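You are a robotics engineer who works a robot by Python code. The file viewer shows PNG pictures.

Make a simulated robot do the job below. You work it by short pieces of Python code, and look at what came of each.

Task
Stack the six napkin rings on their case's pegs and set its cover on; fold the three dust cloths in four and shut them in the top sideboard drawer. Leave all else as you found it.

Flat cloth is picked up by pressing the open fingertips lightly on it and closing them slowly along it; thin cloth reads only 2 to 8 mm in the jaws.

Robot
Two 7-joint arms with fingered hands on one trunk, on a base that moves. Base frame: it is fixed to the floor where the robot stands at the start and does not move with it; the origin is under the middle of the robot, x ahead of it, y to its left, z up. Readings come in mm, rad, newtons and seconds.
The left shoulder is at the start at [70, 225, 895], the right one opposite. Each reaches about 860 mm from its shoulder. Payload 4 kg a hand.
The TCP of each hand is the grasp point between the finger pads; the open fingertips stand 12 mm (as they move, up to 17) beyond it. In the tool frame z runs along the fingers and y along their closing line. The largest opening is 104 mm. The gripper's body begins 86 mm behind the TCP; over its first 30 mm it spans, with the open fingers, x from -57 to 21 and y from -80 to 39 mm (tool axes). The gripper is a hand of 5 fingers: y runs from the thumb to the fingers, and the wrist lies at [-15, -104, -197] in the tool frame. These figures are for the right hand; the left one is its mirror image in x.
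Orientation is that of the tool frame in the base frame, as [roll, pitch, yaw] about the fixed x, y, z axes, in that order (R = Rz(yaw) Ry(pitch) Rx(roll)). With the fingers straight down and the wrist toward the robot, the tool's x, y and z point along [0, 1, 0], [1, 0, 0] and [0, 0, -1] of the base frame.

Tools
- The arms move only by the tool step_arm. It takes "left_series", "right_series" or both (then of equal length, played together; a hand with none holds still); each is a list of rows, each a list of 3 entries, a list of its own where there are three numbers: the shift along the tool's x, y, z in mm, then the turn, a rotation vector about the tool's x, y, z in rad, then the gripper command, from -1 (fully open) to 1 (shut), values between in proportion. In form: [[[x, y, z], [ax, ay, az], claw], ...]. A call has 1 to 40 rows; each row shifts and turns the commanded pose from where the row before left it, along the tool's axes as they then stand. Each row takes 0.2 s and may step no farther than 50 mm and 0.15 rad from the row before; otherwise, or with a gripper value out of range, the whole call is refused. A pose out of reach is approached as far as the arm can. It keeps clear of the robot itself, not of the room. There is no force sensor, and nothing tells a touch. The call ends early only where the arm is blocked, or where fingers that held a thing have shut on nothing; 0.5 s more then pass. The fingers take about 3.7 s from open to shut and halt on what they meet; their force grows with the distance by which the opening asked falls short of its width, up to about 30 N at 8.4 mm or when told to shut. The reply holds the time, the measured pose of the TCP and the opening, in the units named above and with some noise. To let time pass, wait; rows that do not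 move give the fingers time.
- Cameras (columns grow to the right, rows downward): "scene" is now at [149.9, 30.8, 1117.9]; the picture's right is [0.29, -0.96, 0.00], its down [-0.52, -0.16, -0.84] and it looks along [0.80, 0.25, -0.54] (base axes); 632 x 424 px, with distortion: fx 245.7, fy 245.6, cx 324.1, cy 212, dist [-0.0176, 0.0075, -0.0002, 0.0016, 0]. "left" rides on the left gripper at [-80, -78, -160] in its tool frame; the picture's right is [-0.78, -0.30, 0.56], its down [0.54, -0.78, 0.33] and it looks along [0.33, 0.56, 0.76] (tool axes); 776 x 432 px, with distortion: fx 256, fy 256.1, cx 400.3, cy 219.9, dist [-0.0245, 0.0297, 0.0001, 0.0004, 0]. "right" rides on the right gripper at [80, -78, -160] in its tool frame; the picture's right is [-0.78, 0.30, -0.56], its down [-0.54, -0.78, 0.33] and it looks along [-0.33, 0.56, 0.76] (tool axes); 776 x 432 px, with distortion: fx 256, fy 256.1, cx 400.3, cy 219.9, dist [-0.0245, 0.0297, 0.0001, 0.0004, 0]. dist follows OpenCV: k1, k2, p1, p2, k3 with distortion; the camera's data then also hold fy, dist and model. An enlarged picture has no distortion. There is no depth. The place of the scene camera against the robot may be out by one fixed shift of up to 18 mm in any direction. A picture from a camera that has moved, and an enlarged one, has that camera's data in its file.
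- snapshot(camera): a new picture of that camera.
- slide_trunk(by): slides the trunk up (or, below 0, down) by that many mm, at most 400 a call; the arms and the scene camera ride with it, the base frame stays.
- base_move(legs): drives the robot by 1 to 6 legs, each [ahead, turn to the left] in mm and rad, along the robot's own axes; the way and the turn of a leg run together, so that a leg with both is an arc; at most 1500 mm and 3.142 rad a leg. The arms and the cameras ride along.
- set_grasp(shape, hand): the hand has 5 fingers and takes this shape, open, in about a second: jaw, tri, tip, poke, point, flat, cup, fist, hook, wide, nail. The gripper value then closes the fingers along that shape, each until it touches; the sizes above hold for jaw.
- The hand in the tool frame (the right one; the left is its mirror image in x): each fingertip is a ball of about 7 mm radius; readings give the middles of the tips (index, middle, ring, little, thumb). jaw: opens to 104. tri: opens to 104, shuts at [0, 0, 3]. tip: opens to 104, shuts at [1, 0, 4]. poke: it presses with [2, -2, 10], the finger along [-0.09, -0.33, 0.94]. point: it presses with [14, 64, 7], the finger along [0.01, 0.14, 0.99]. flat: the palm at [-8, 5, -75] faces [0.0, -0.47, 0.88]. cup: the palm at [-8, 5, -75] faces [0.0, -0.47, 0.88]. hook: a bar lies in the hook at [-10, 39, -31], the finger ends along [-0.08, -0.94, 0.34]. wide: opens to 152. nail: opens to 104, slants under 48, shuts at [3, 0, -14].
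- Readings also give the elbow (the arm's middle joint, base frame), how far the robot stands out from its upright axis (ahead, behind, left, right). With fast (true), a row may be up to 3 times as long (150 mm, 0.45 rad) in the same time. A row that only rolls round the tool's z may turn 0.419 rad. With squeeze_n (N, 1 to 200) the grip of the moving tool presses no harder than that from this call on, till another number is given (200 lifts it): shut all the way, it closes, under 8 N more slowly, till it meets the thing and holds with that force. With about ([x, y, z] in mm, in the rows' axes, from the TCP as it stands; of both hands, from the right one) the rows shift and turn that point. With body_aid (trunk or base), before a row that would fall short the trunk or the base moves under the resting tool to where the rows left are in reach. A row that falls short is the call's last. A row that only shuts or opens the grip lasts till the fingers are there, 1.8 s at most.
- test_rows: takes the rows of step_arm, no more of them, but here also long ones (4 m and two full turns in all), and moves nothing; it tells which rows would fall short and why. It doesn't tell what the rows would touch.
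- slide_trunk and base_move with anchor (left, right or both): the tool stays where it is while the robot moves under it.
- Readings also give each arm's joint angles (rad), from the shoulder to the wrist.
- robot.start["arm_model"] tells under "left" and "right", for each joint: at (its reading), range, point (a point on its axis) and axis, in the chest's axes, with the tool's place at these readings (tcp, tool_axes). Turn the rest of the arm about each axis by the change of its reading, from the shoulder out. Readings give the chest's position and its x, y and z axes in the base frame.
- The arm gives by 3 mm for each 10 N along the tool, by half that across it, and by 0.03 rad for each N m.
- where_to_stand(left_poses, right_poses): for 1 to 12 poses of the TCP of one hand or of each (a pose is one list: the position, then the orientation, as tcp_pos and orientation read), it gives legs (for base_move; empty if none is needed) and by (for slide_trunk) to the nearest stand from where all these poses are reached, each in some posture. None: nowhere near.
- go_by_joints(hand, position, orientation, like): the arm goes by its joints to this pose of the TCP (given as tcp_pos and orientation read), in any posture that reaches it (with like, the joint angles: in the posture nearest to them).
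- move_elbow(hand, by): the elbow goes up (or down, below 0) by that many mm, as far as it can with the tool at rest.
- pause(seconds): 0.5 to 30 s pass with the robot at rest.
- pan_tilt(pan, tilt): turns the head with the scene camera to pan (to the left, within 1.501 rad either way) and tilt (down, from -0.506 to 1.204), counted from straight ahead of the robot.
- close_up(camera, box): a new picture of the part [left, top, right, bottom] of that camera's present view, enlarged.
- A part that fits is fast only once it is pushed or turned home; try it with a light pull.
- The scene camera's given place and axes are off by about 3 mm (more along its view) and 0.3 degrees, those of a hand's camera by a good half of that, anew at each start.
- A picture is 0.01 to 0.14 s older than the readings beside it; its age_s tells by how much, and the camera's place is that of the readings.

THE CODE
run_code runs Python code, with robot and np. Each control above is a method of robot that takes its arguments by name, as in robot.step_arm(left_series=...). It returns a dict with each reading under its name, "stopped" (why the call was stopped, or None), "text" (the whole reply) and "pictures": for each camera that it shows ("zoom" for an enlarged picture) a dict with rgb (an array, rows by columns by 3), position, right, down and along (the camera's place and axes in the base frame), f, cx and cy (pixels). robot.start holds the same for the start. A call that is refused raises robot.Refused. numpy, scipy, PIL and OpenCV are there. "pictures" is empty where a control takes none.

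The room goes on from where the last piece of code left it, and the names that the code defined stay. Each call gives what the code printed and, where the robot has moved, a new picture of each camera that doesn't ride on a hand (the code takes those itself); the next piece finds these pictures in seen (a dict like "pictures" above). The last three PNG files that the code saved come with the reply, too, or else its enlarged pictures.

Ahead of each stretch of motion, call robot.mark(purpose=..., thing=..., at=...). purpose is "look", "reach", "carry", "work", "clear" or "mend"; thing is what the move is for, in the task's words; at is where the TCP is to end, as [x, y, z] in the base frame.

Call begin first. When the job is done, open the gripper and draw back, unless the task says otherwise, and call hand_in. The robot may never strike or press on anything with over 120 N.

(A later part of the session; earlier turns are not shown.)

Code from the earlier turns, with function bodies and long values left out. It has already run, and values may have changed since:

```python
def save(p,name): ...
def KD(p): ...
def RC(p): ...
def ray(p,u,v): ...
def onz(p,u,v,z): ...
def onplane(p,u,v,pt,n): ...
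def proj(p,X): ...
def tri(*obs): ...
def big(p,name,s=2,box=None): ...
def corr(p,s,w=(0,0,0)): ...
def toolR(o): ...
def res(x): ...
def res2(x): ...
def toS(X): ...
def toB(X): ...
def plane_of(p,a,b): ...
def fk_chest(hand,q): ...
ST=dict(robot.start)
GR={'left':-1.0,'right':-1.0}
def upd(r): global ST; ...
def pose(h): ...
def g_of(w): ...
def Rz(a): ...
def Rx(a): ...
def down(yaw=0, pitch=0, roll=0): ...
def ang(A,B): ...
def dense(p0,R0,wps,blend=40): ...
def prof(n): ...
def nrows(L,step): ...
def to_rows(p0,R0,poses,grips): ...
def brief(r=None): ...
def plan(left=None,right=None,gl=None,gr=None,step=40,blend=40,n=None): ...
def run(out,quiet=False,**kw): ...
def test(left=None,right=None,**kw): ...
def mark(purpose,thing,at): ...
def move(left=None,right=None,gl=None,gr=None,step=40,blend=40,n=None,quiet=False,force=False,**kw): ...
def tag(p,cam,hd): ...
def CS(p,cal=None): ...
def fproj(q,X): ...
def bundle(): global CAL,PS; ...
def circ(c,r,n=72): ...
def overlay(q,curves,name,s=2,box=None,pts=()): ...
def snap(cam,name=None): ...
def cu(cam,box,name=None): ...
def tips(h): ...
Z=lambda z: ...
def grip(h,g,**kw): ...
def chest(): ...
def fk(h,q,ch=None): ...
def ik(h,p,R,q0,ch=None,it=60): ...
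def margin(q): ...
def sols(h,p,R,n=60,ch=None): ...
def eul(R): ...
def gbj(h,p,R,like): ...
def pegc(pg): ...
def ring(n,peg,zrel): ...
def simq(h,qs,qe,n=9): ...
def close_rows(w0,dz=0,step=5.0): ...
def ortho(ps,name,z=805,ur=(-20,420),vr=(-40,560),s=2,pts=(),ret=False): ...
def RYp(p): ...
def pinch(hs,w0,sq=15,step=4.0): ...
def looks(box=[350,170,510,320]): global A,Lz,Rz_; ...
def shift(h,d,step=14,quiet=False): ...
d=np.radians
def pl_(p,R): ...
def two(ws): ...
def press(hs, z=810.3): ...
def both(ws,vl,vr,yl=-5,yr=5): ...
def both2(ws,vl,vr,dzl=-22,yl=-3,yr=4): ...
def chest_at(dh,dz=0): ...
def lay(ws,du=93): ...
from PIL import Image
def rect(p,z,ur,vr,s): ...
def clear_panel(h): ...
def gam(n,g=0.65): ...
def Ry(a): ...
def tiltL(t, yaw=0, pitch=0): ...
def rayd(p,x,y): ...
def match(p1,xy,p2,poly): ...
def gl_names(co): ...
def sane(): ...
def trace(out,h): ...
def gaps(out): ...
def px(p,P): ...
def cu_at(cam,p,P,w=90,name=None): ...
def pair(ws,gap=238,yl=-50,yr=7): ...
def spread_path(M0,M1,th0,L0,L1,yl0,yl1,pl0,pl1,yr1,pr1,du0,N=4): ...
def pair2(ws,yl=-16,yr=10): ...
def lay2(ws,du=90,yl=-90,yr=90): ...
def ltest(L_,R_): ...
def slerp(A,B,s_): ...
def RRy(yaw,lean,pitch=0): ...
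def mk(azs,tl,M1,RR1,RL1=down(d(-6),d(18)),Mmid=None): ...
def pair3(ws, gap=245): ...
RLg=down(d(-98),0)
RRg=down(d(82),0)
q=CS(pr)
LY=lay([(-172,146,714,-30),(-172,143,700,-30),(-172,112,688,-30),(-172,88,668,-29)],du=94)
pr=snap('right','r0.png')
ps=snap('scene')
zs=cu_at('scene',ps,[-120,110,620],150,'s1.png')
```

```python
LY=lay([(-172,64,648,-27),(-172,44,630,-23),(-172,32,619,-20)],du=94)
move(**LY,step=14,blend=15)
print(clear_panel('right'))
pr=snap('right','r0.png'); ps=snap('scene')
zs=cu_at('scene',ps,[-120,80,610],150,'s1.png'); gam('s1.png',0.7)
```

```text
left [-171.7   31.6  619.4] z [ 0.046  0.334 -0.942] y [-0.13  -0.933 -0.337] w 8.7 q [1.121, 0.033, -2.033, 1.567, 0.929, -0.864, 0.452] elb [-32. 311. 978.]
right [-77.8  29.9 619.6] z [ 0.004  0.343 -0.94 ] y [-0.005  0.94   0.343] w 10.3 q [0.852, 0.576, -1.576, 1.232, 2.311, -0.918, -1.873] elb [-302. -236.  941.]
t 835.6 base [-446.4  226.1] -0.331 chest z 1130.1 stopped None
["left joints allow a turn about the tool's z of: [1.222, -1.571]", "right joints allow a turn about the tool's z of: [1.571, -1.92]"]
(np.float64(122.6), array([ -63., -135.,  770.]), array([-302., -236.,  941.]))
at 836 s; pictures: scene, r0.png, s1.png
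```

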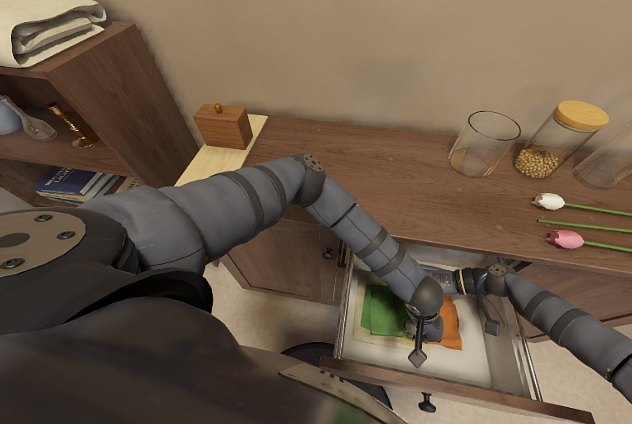

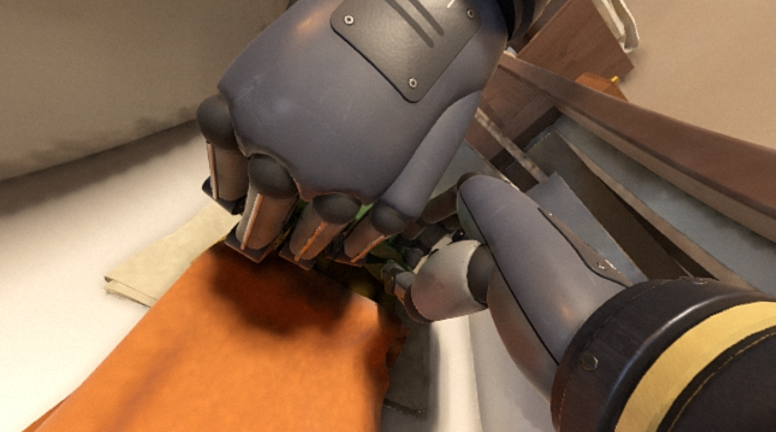

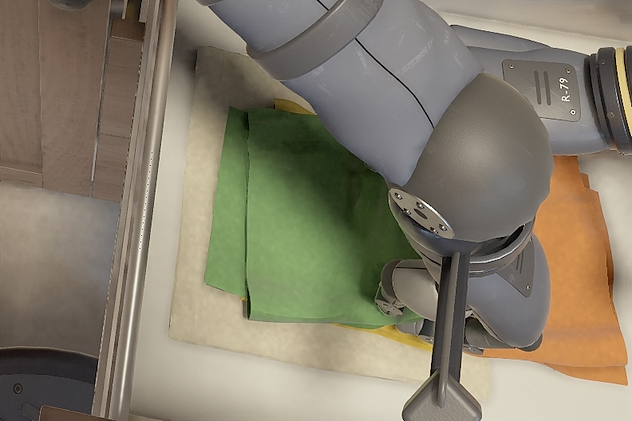

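```python
mark('clear','green dust cloth',[-172,0,760])
move(**lay([(-172,28,620,-20)],du=94),gl=g_of(28),gr=g_of(28),n=6,quiet=True)
move(**lay([(-172,12,646,-18),(-172,-2,678,-12),(-170,-4,760,-4)],du=94),step=20,blend=15,quiet=True)
WL=[([-160,50,850],down(d(-95),0)),([-70,200,930],down(d(-60),d(10))),([0,380,960],down(d(-20),d(20)))]
WR=[([-80,-50,850],down(d(85),0)),([-120,-110,900],down(d(45),d(22))),([-200,-130,880],down(d(5),d(50)))]
test(left=WL,right=WR); gaps(plan(WL,WR))
pr=snap('right','r0.png'); pl=snap('left','l0.png')
```

```text
18 left hand would fall short: row 8, 9, 10, 11, 12, 13, 14, 15 (row 8: joint 4 at its end (1 is at the shoulder); short by 9.0 mm and 0.035 rad; the last pose is in reach with the trunk moved by -200.0 mm; with body_aid the robot looks for a place from which the rows are in reach)
left fingertips at the last pose, as now bent (base frame): [[396.0, 503.0, 962.0], [392.0, 519.0, 962.0], [387.0, 535.0, 965.0], [381.0, 548.0, 978.0], [355.0, 498.0, 948.0]]
right fingertips at the last pose, as now bent (base frame): [[517.0, -14.0, 893.0], [527.0, -28.0, 894.0], [537.0, -41.0, 896.0], [541.0, -58.0, 906.0], [499.0, -37.0, 861.0]]
tcp gap [ 94.  99. 114. 131. 151. 177. 208. 241. 275. 310. 343. 376. 410. 443. 478. 512. 541. 554.]
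cam gap [194. 216. 243. 269. 292. 316. 340. 362. 385. 405. 421. 434. 447. 460. 473. 485. 496. 501.]
at 840 s; pictures: scene, r0.png, l0.png
```

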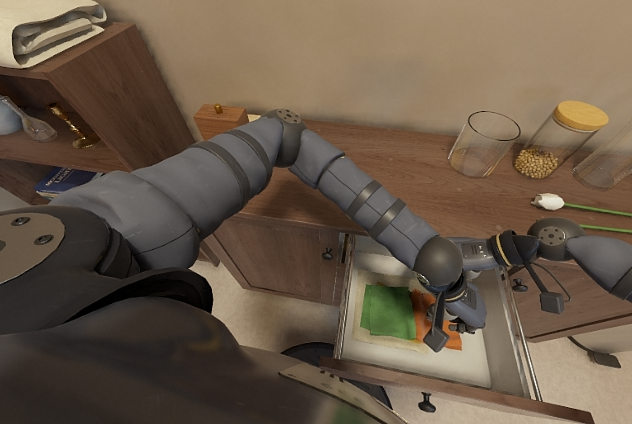

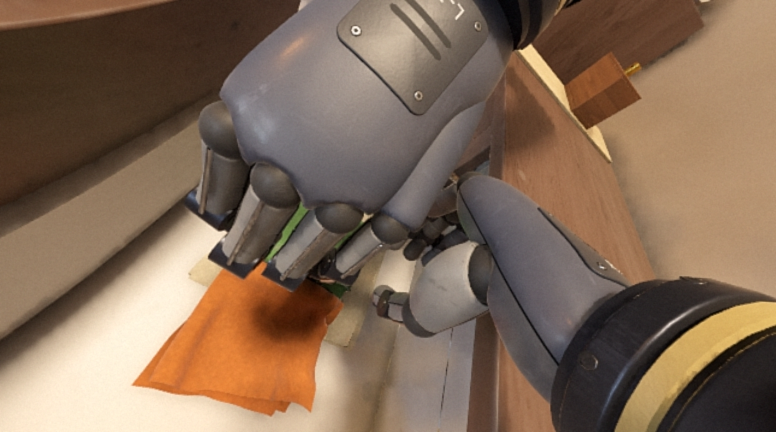

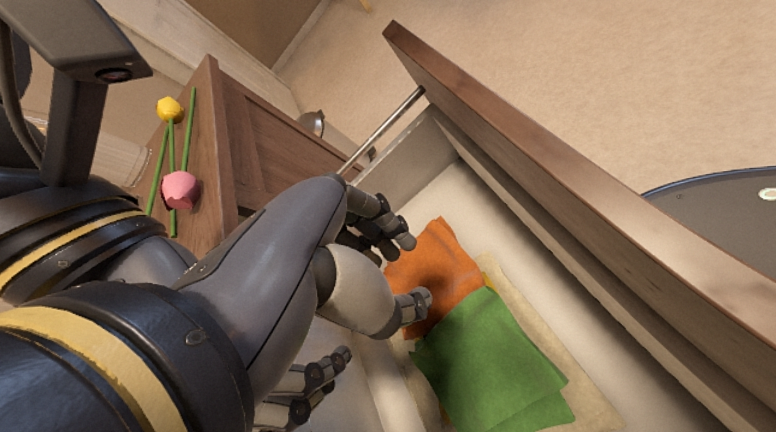

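```python
WL=[([-150,50,850],down(d(-95),0)),([-20,170,915],down(d(-65),d(4))),([85,340,950],down(d(-30),d(10)))]
WR=[([-80,-50,850],down(d(85),0)),([-110,-100,890],down(d(45),d(22))),([-190,-110,872],down(d(5),d(52)))]
test(left=WL,right=WR)
def rtest(R_):
    o_={'right_series':to_rows(*pose('right'),[(np.array(p_,float),r_) for p_,r_ in R_],[0]*len(R_))}
    t_=robot.test_rows(**o_)['text']; return '\n'.join(l for l in t_.split('\n') if 'fingertips' not in l)
for yw in (0,15,30):
    K=[([-300,-70,845],down(d(yw),d(58))),([-355,-40,820],down(d(yw),d(62))),([-365,-10,740],down(d(yw),d(70))),([-362,0,662],down(d(yw),d(75))),([-317,1,661],down(d(yw),d(77))),([-220,1,661],down(d(yw),d(77))),([-120,1,661],down(d(yw),d(77))),([-12,1,661],down(d(yw),d(77)))]
    print(yw,rtest(WR+K))
```

```text
18 every row is in reach
left fingertips at the last pose, as now bent (base frame): [[489.0, 516.0, 949.0], [487.0, 533.0, 949.0], [486.0, 549.0, 952.0], [484.0, 563.0, 965.0], [446.0, 518.0, 942.0]]
right fingertips at the last pose, as now bent (base frame): [[513.0, 8.0, 886.0], [524.0, -6.0, 887.0], [533.0, -19.0, 889.0], [537.0, -37.0, 898.0], [496.0, -15.0, 853.0]]
0 right hand would fall short: row 5, 6 (row 5: the arm would meet the robot's body; short by 51.0 mm and 0.052 rad; another posture of the arm reaches the last pose; with body_aid the robot looks for a place from which the rows are in reach)
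15 every row is in reach
30 every row is in reach
at 840 s; pictures: scene
```

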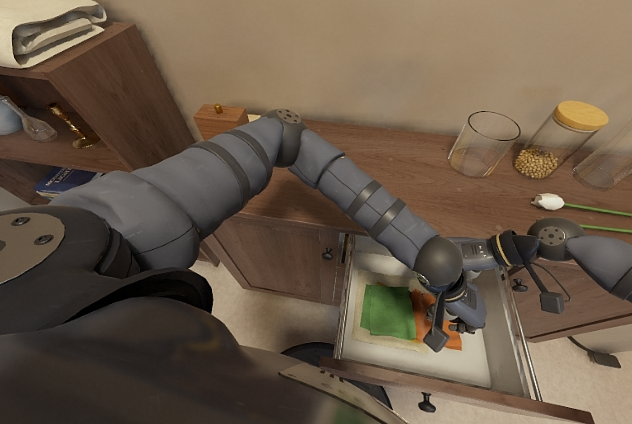

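```python
WR=[([-80,-50,850],down(d(85),0)),([-130,-100,890],down(d(48),d(24))),([-250,-110,868],down(d(15),d(55)))]
mark('clear','green dust cloth',[85,340,950])
move(left=WL,right=WR,gr=g_of(52),step=40)
ps=snap('scene'); pr=snap('right','r0.png')
zo=cu('scene',[345,260,485,354],'s1.png')
ortho([zo],'o.png',z=592,ur=(-240,10),vr=(-170,200),s=2.4)
```

```text
left [ 84.6 342.  948.9] z [ 0.153 -0.093 -0.984] y [ 0.853 -0.491  0.179] w 29.3 q [1.552, 1.485, -1.578, 2.365, 0.942, -0.953, 0.895] elb [-155.  708. 1130.]
right [-249.7 -110.1  867.6] z [ 0.791  0.216 -0.572] y [0.552 0.151 0.82 ] w 51.7 q [-0.909, 0.175, 0.583, 2.325, 2.189, -0.88, -1.632] elb [-707.    3.  919.]
t 845.3 base [-446.4  226.2] -0.331 chest z 1130.9 stopped None
["left joints allow a turn about the tool's z of: [3.84, -1.92]", "right joints allow a turn about the tool's z of: [0.698, -2.269]"]
at 845 s; pictures: scene, r0.png, s1.png, o.png
```

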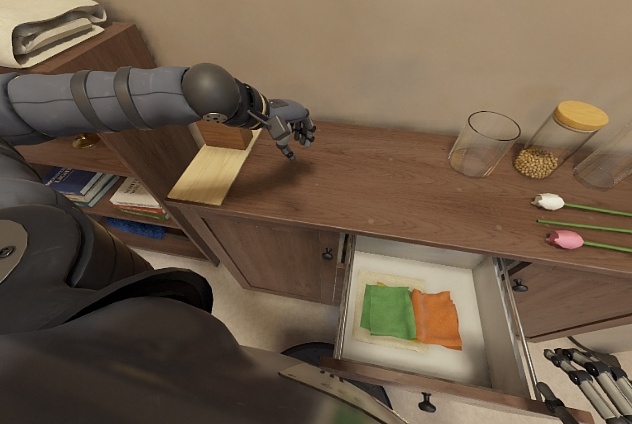

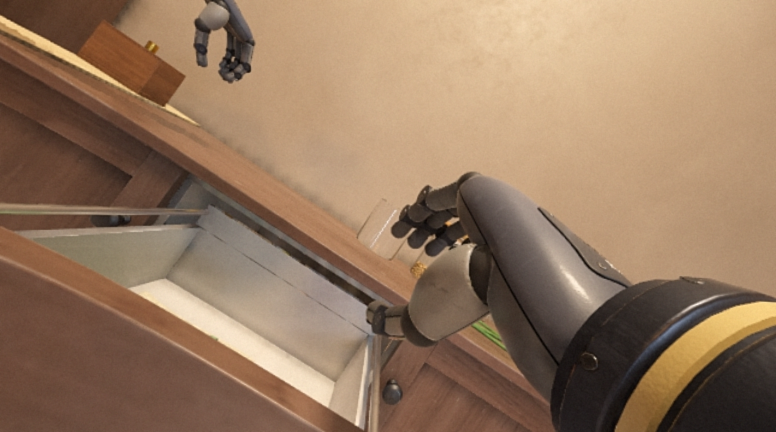

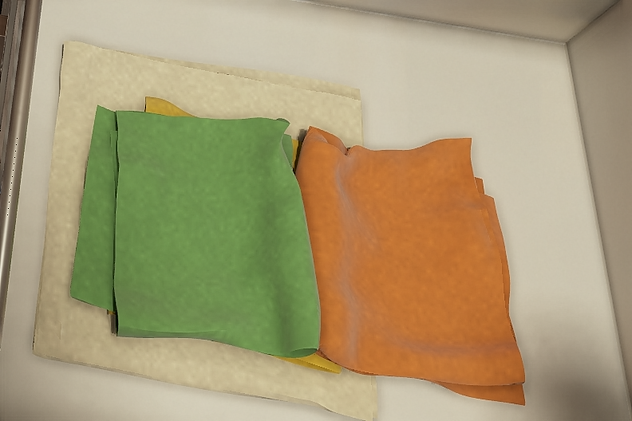

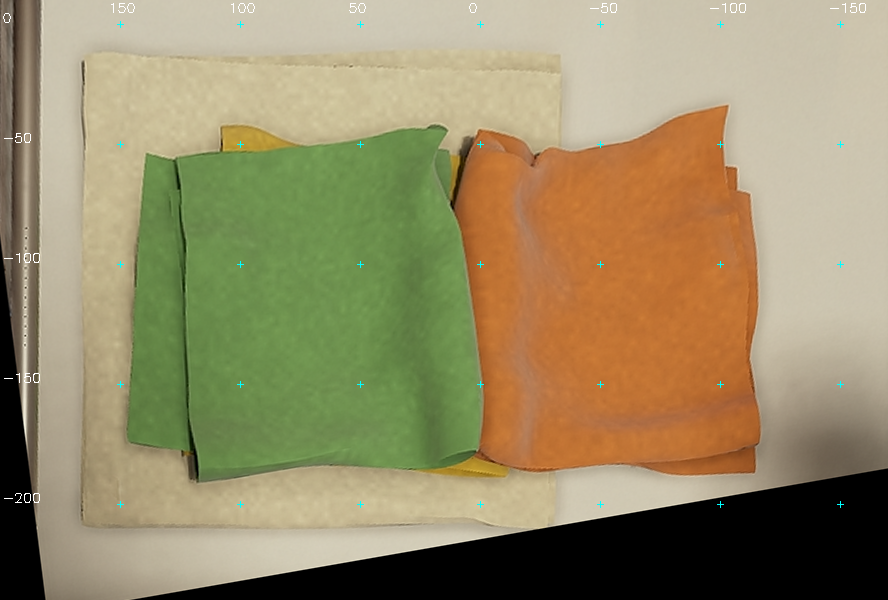

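```python
yw=15
K=[([-330,-75,845],down(d(yw),d(60))),([-366,-35,760],down(d(yw),d(69))),([-366,-12,672],down(d(yw),d(76)))]
Kp=[([-317,1,661],down(d(yw),d(77))),([-220,1,661],down(d(yw),d(77))),([-120,1,661],down(d(yw),d(77))),([-12,1,661],down(d(yw),d(77)))]
print(rtest(K+Kp)); test(right=K)
o_=plan(None,K); P_,R_=trace(o_,'right')
print(np.array([[*(p+r@np.array([0,-33,12])),*(p+r@np.array([0,45,5]))] for p,r in zip(P_,R_)]).round())
zk=cu('scene',[400,380,460,420],'s1.png')
```

```text
every row is in reach
9 every row is in reach
right fingertips at the last pose, as now bent (base frame): [[307.0, -16.0, 704.0], [320.0, -27.0, 704.0], [330.0, -40.0, 705.0], [334.0, -58.0, 710.0], [300.0, -33.0, 639.0]]
[[-270. -107.  830. -233.  -97.  899.]
 [-298.  -94.  822. -263.  -85.  891.]
 [-327.  -79.  808. -294.  -71.  879.]
 [-345.  -64.  783. -317.  -56.  856.]
 [-357.  -48.  751. -333.  -42.  825.]
 [-364.  -34.  717. -344.  -29.  793.]
 [-365.  -23.  681. -348.  -19.  758.]
 [-363.  -15.  650. -350.  -11.  727.]
 [-362.  -11.  637. -351.   -8.  714.]]
at 845 s; pictures: scene, s1.png
```

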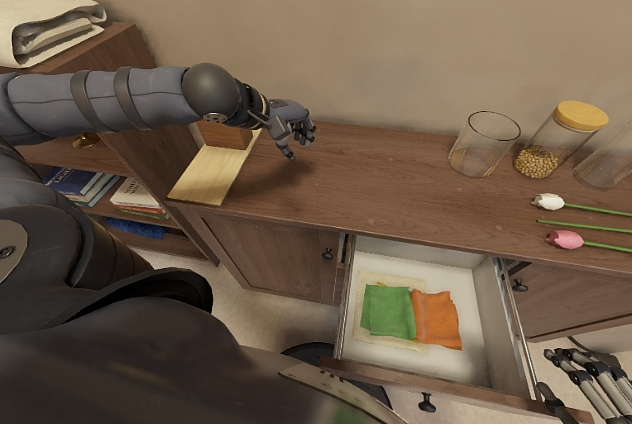

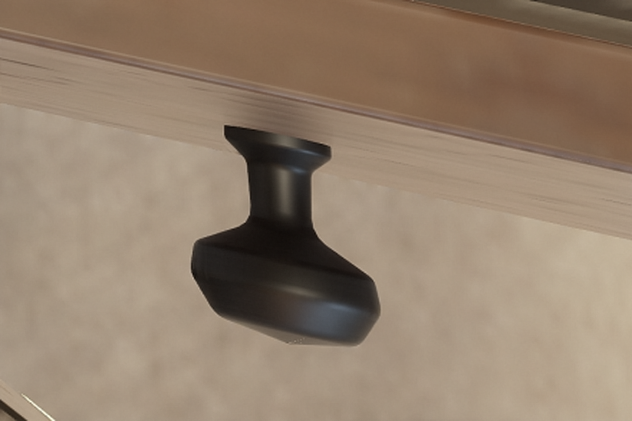

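```python
mark('reach','knob of the top sideboard drawer',[-317,1,661])
move(right=K,step=40)
pr=snap('right','r0.png')
zrk=cu_at('right',pr,[-317,1,661],160,'r1.png'); gam('r1.png',0.6)
print(px(zrk,np.array([-317,1,661.])),px(zk,np.array([-317,1,661.])))
```

```text
left [ 84.2 341.8 948.9] z [ 0.154 -0.091 -0.984] y [ 0.852 -0.492  0.179] w 29.3 q [1.555, 1.485, -1.576, 2.367, 0.946, -0.955, 0.894] elb [-155.  708. 1129.]
right [-365.5  -10.7  673. ] z [ 0.939  0.246 -0.239] y [0.232 0.059 0.971] w 51.7 q [-0.782, -0.01, 0.346, 1.325, 2.522, -1.698, -2.569] elb [-662.   56.  883.]
t 847.6 base [-446.4  226.1] -0.331 chest z 1130.1 stopped None
["right joints allow a turn about the tool's z of: [1.571, -0.873]"]
[392.115 220.674] [302.266 277.51 ]
at 848 s; pictures: scene, r0.png, r1.png
```

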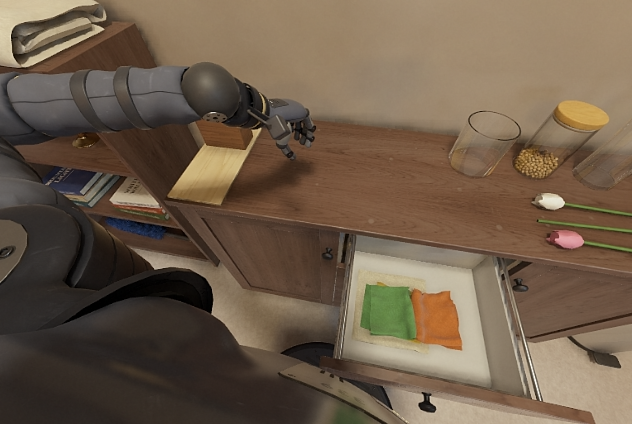

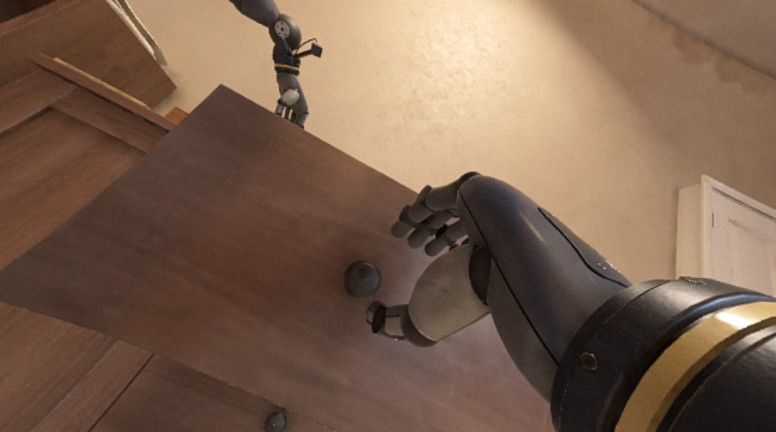

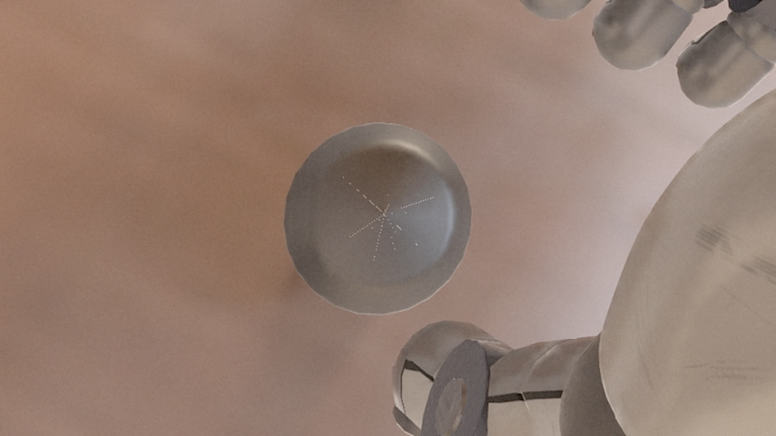

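```python
Rk=down(d(15),d(77))
move(right=[([-340,0,663],Rk),([-319,5.5,661],Rk)],step=20,quiet=True)
run({'right_series':[[[0,0,0],[0,0,0],g_of(w)] for w in (45,39,33)]+[[[0,0,0],[0,0,0],g_of(22)]]},squeeze_n=30); GR['right']=g_of(22)
mark('work','top sideboard drawer',[-20,3,661])
move(right=[([-70,4,661],Rk)],step=22)
pr=snap('right','r0.png')
```

```text
left [ 84.2 341.4 949.1] z [ 0.154 -0.091 -0.984] y [ 0.852 -0.492  0.179] w 29.3 q [1.553, 1.485, -1.576, 2.367, 0.946, -0.955, 0.894] elb [-155.  708. 1130.]
right [-319.3    4.9  658.9] z [ 0.938  0.257 -0.233] y [0.225 0.06  0.972] w 26.2 q [-0.7, -0.019, 0.269, 1.297, 2.499, -1.618, -2.608] elb [-640.   53.  865.]
t 850.6 base [-446.4  226.1] -0.331 chest z 1130.4 stopped None
["right joints allow a turn about the tool's z of: [1.047, -0.698]"]
left [ 82.9 341.3 949.7] z [ 0.154 -0.091 -0.984] y [ 0.852 -0.492  0.179] w 29.3 q [1.553, 1.485, -1.578, 2.367, 0.944, -0.955, 0.894] elb [-154.  707. 1130.]
right [-79.3   2.7 661.1] z [ 0.946  0.24  -0.219] y [0.211 0.061 0.976] w 25.8 q [-0.236, -0.024, 0.023, 1.161, 2.536, -1.208, -2.648] elb [-506.   14.  805.]
t 853.7 base [-446.4  226.1] -0.331 chest z 1130.5 stopped None
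["right joints allow a turn about the tool's z of: [0.524, -1.047]"]
at 854 s; pictures: scene, r0.png
```

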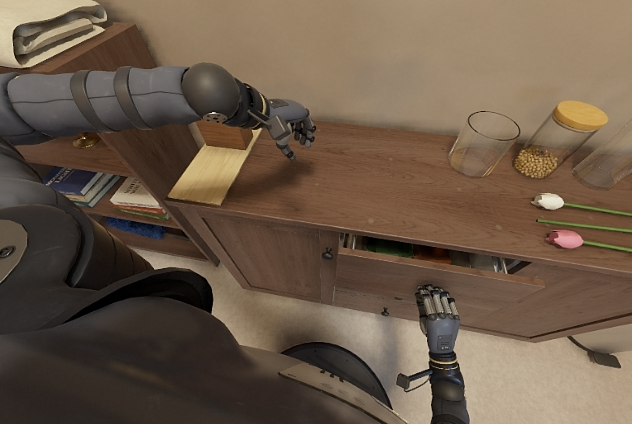

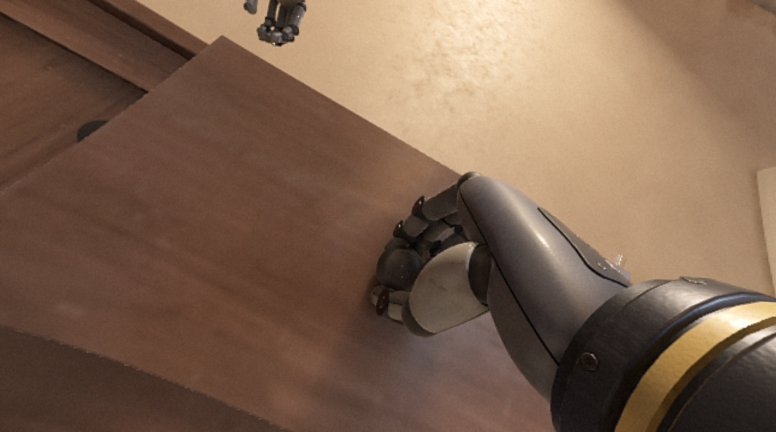

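```python
ps=snap('scene'); zo=cu('scene',[340,225,540,330],'s1.png'); gam('s1.png',0.6)
zrk=cu_at('right',pr,pose('right')[0],160,'r1.png'); gam('r1.png',0.6)
P0,R0_=pose('right')
def push(du,n):
    R_=pose('right')[1]; s_=R_.T@np.array([du/n,0,0])
    run({'right_series':[[list(map(float,s_)),[0,0,0],GR['right']] for _ in range(n)]},quiet=True); print(pose('right')[0].round(1),ST['right_width'],ST['stopped'])
print(px(zrk,P0))
```

```text
[389.646 219.375]
at 854 s; pictures: s1.png, r1.png
```

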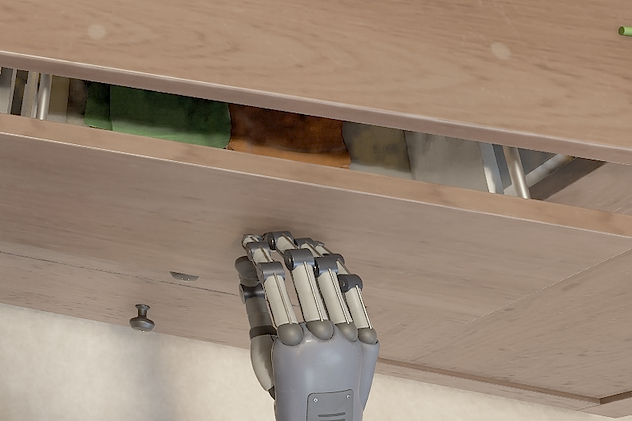

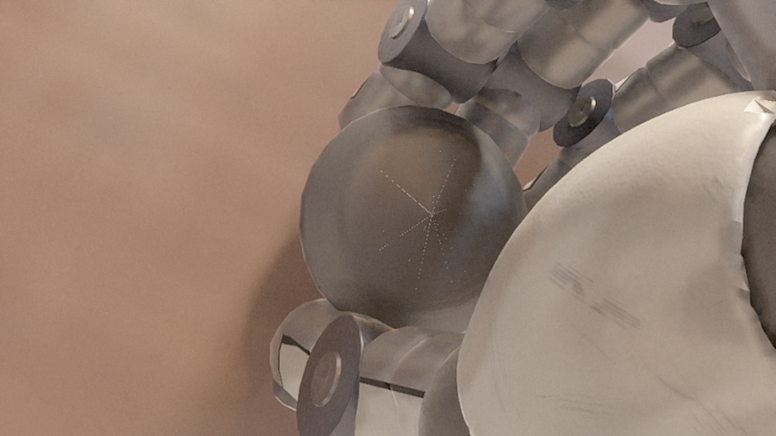

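```python
push(58,6)
for k in range(5):
    u0=pose('right')[0][0]; push(5,1)
    if pose('right')[0][0]-u0<2.0: break
pr=snap('right','r0.png')
zo=cu('scene',[320,215,560,340],'s1.png'); gam('s1.png',0.6)
```

```text
[-20.6   2.3 660.9] 25.8 None
[-15.6   2.2 660.7] 25.8 None
[-11.8   2.1 660.8] 25.8 None
[-11.3   2.2 661. ] 26.2 None
at 857 s; pictures: scene, r0.png, s1.png
```

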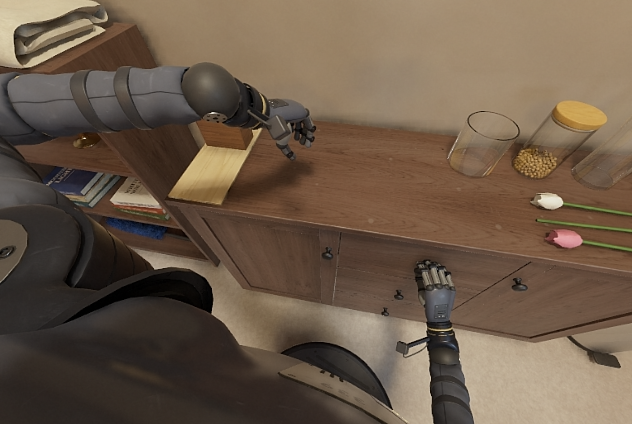

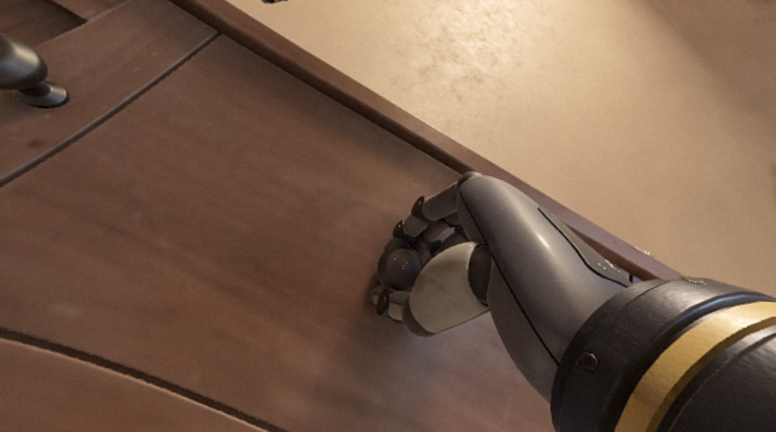

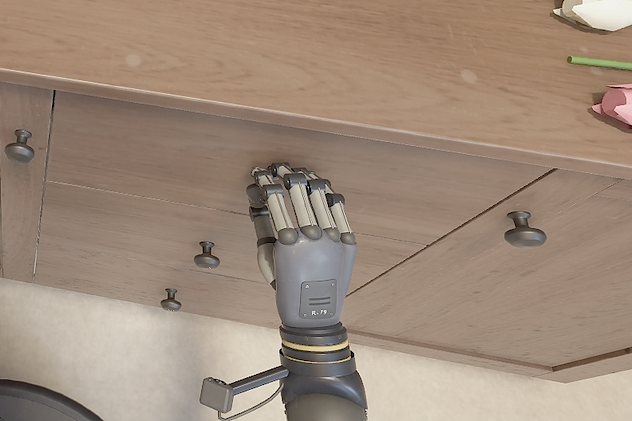

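```python
mark('clear','top sideboard drawer',[-150,-20,690])
R_=pose('right')[1]; s_=list(map(float,R_.T@np.array([-5,0,0])))
run({'right_series':[[s_,[0,0,0],g_of(w)] for w in (28,34,40)]+[[[0,0,0],[0,0,0],g_of(w)] for w in (46,52,58,62)]},quiet=True); GR['right']=g_of(62)
print(pose('right')[0].round(1),ST['right_width'])
WR=[([-70,-2,664],Rk),([-160,-30,700],down(d(15),d(72)))]
WL=[([55,300,1010],down(d(-30),d(6)))]
test(left=WL,right=WR)
move(left=WL,right=WR,gl=-1,gr=-1,step=25)
ps=snap('scene','s0.png'); pr=snap('right','r0.png')
zo=cu('scene',[320,215,560,340],'s1.png'); gam('s1.png',0.6)
```

```text
[-21.7   2.9 660.9] 63.5
6 every row is in reach
left fingertips at the last pose, as now bent (base frame): [[490.0, 466.0, 1007.0], [489.0, 483.0, 1007.0], [488.0, 499.0, 1010.0], [487.0, 514.0, 1023.0], [447.0, 468.0, 1004.0]]
right fingertips at the last pose, as now bent (base frame): [[496.0, 97.0, 739.0], [510.0, 88.0, 744.0], [520.0, 74.0, 743.0], [524.0, 56.0, 747.0], [484.0, 74.0, 666.0]]
left [  56.7  299.6 1009.4] z [ 0.092 -0.053 -0.994] y [ 0.862 -0.496  0.106] w 99.2 q [1.696, 1.304, -1.447, 2.388, 1.171, -1.255, 0.965] elb [-106.  675. 1147.]
right [-150.   -29.9  704.3] z [ 0.913  0.25  -0.322] y [0.312 0.08  0.947] w 98.4 q [-0.511, 0.099, 0.061, 1.574, 2.529, -1.038, -2.457] elb [-600.    2.  835.]
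t 861.7 base [-446.4  226.1] -0.331 chest z 1130.6 stopped None
["left joints allow a turn about the tool's z of: [3.84, -1.92]", "right joints allow a turn about the tool's z of: [1.047, -1.745]"]
at 862 s; pictures: scene, s0.png, r0.png, s1.png
```

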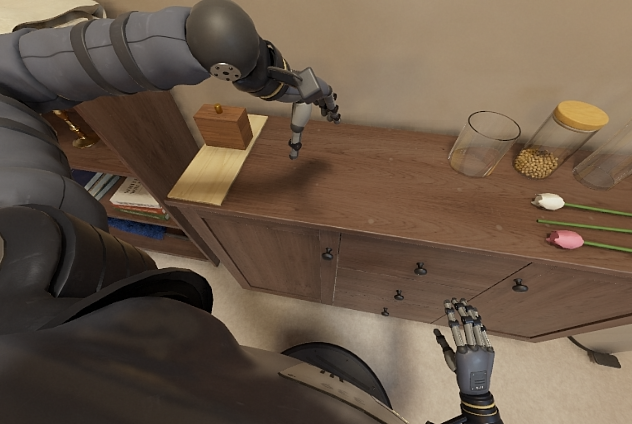

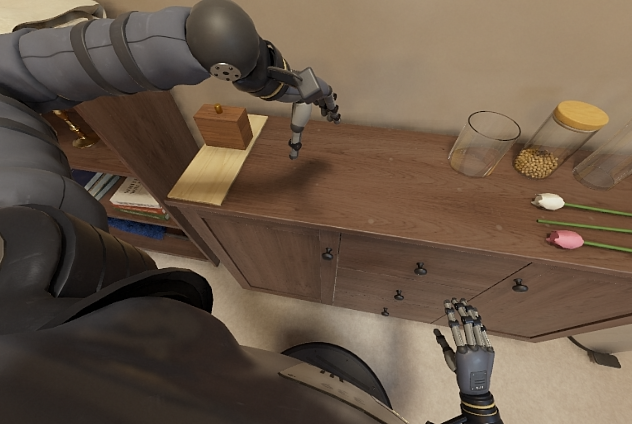

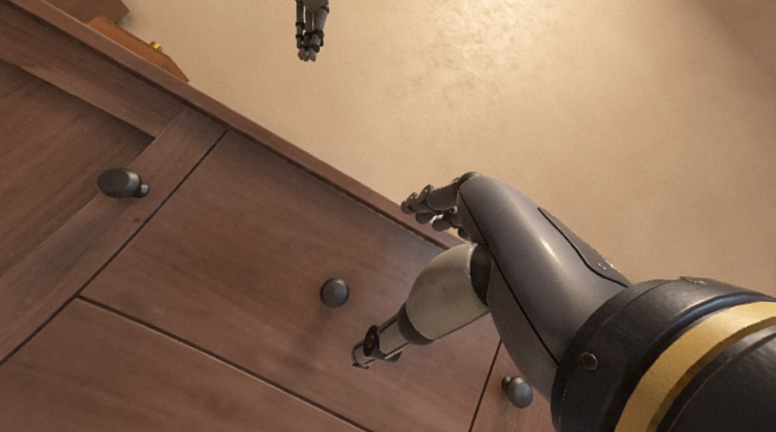

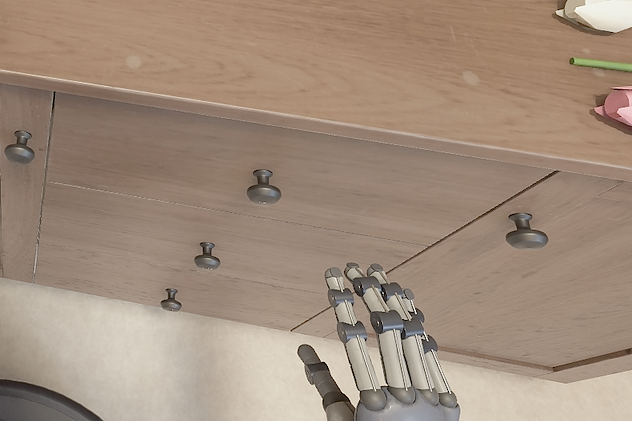

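```python
print('top knob',tri((CS(zo),264,192),(CS(pr),334,292))[0].round(1))
zc=cu('scene',[165,90,285,170],'s1.png'); gam('s1.png',0.75)
p0=robot.start['pictures']['scene']
try:
    p0=dict(p0); tag(p0,'scene',0.0)
    ortho([p0,ps],'o.png',z=803,ur=(-40,440),vr=(-620,760),s=0.7)
except Exception as e: print(e)
Image.fromarray(robot.start['pictures']['scene']['rgb']).save('s0.png')
```

```text
top knob [-18.    1.5 660.4]
at 862 s; pictures: s1.png, o.png, s0.png
```

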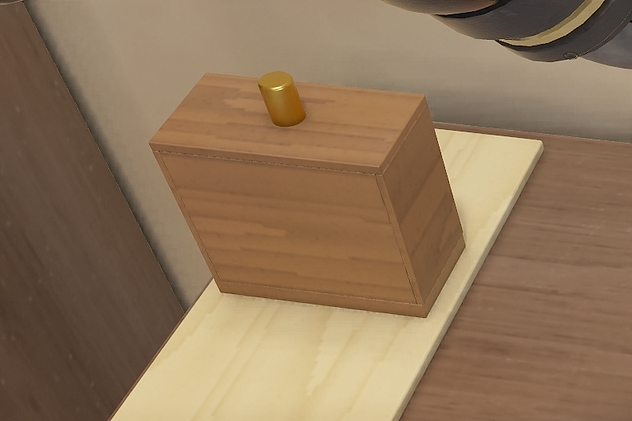

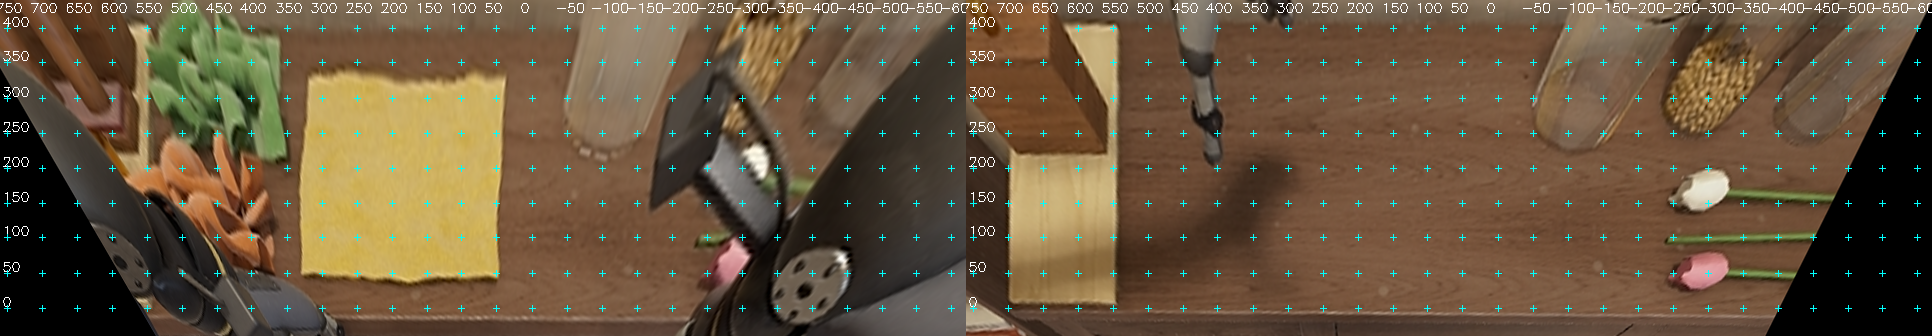

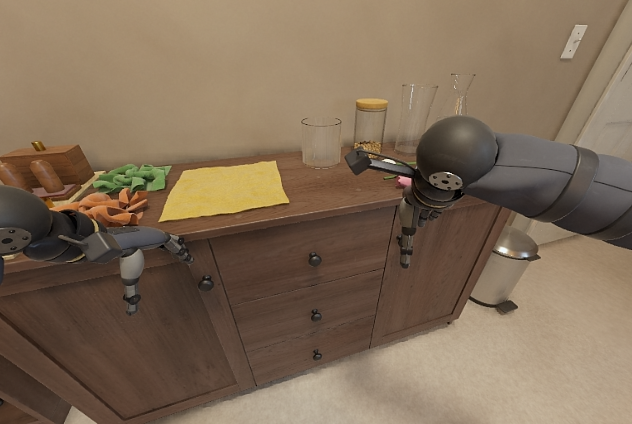

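Request:
hand_in()

```text
Handed in.
```

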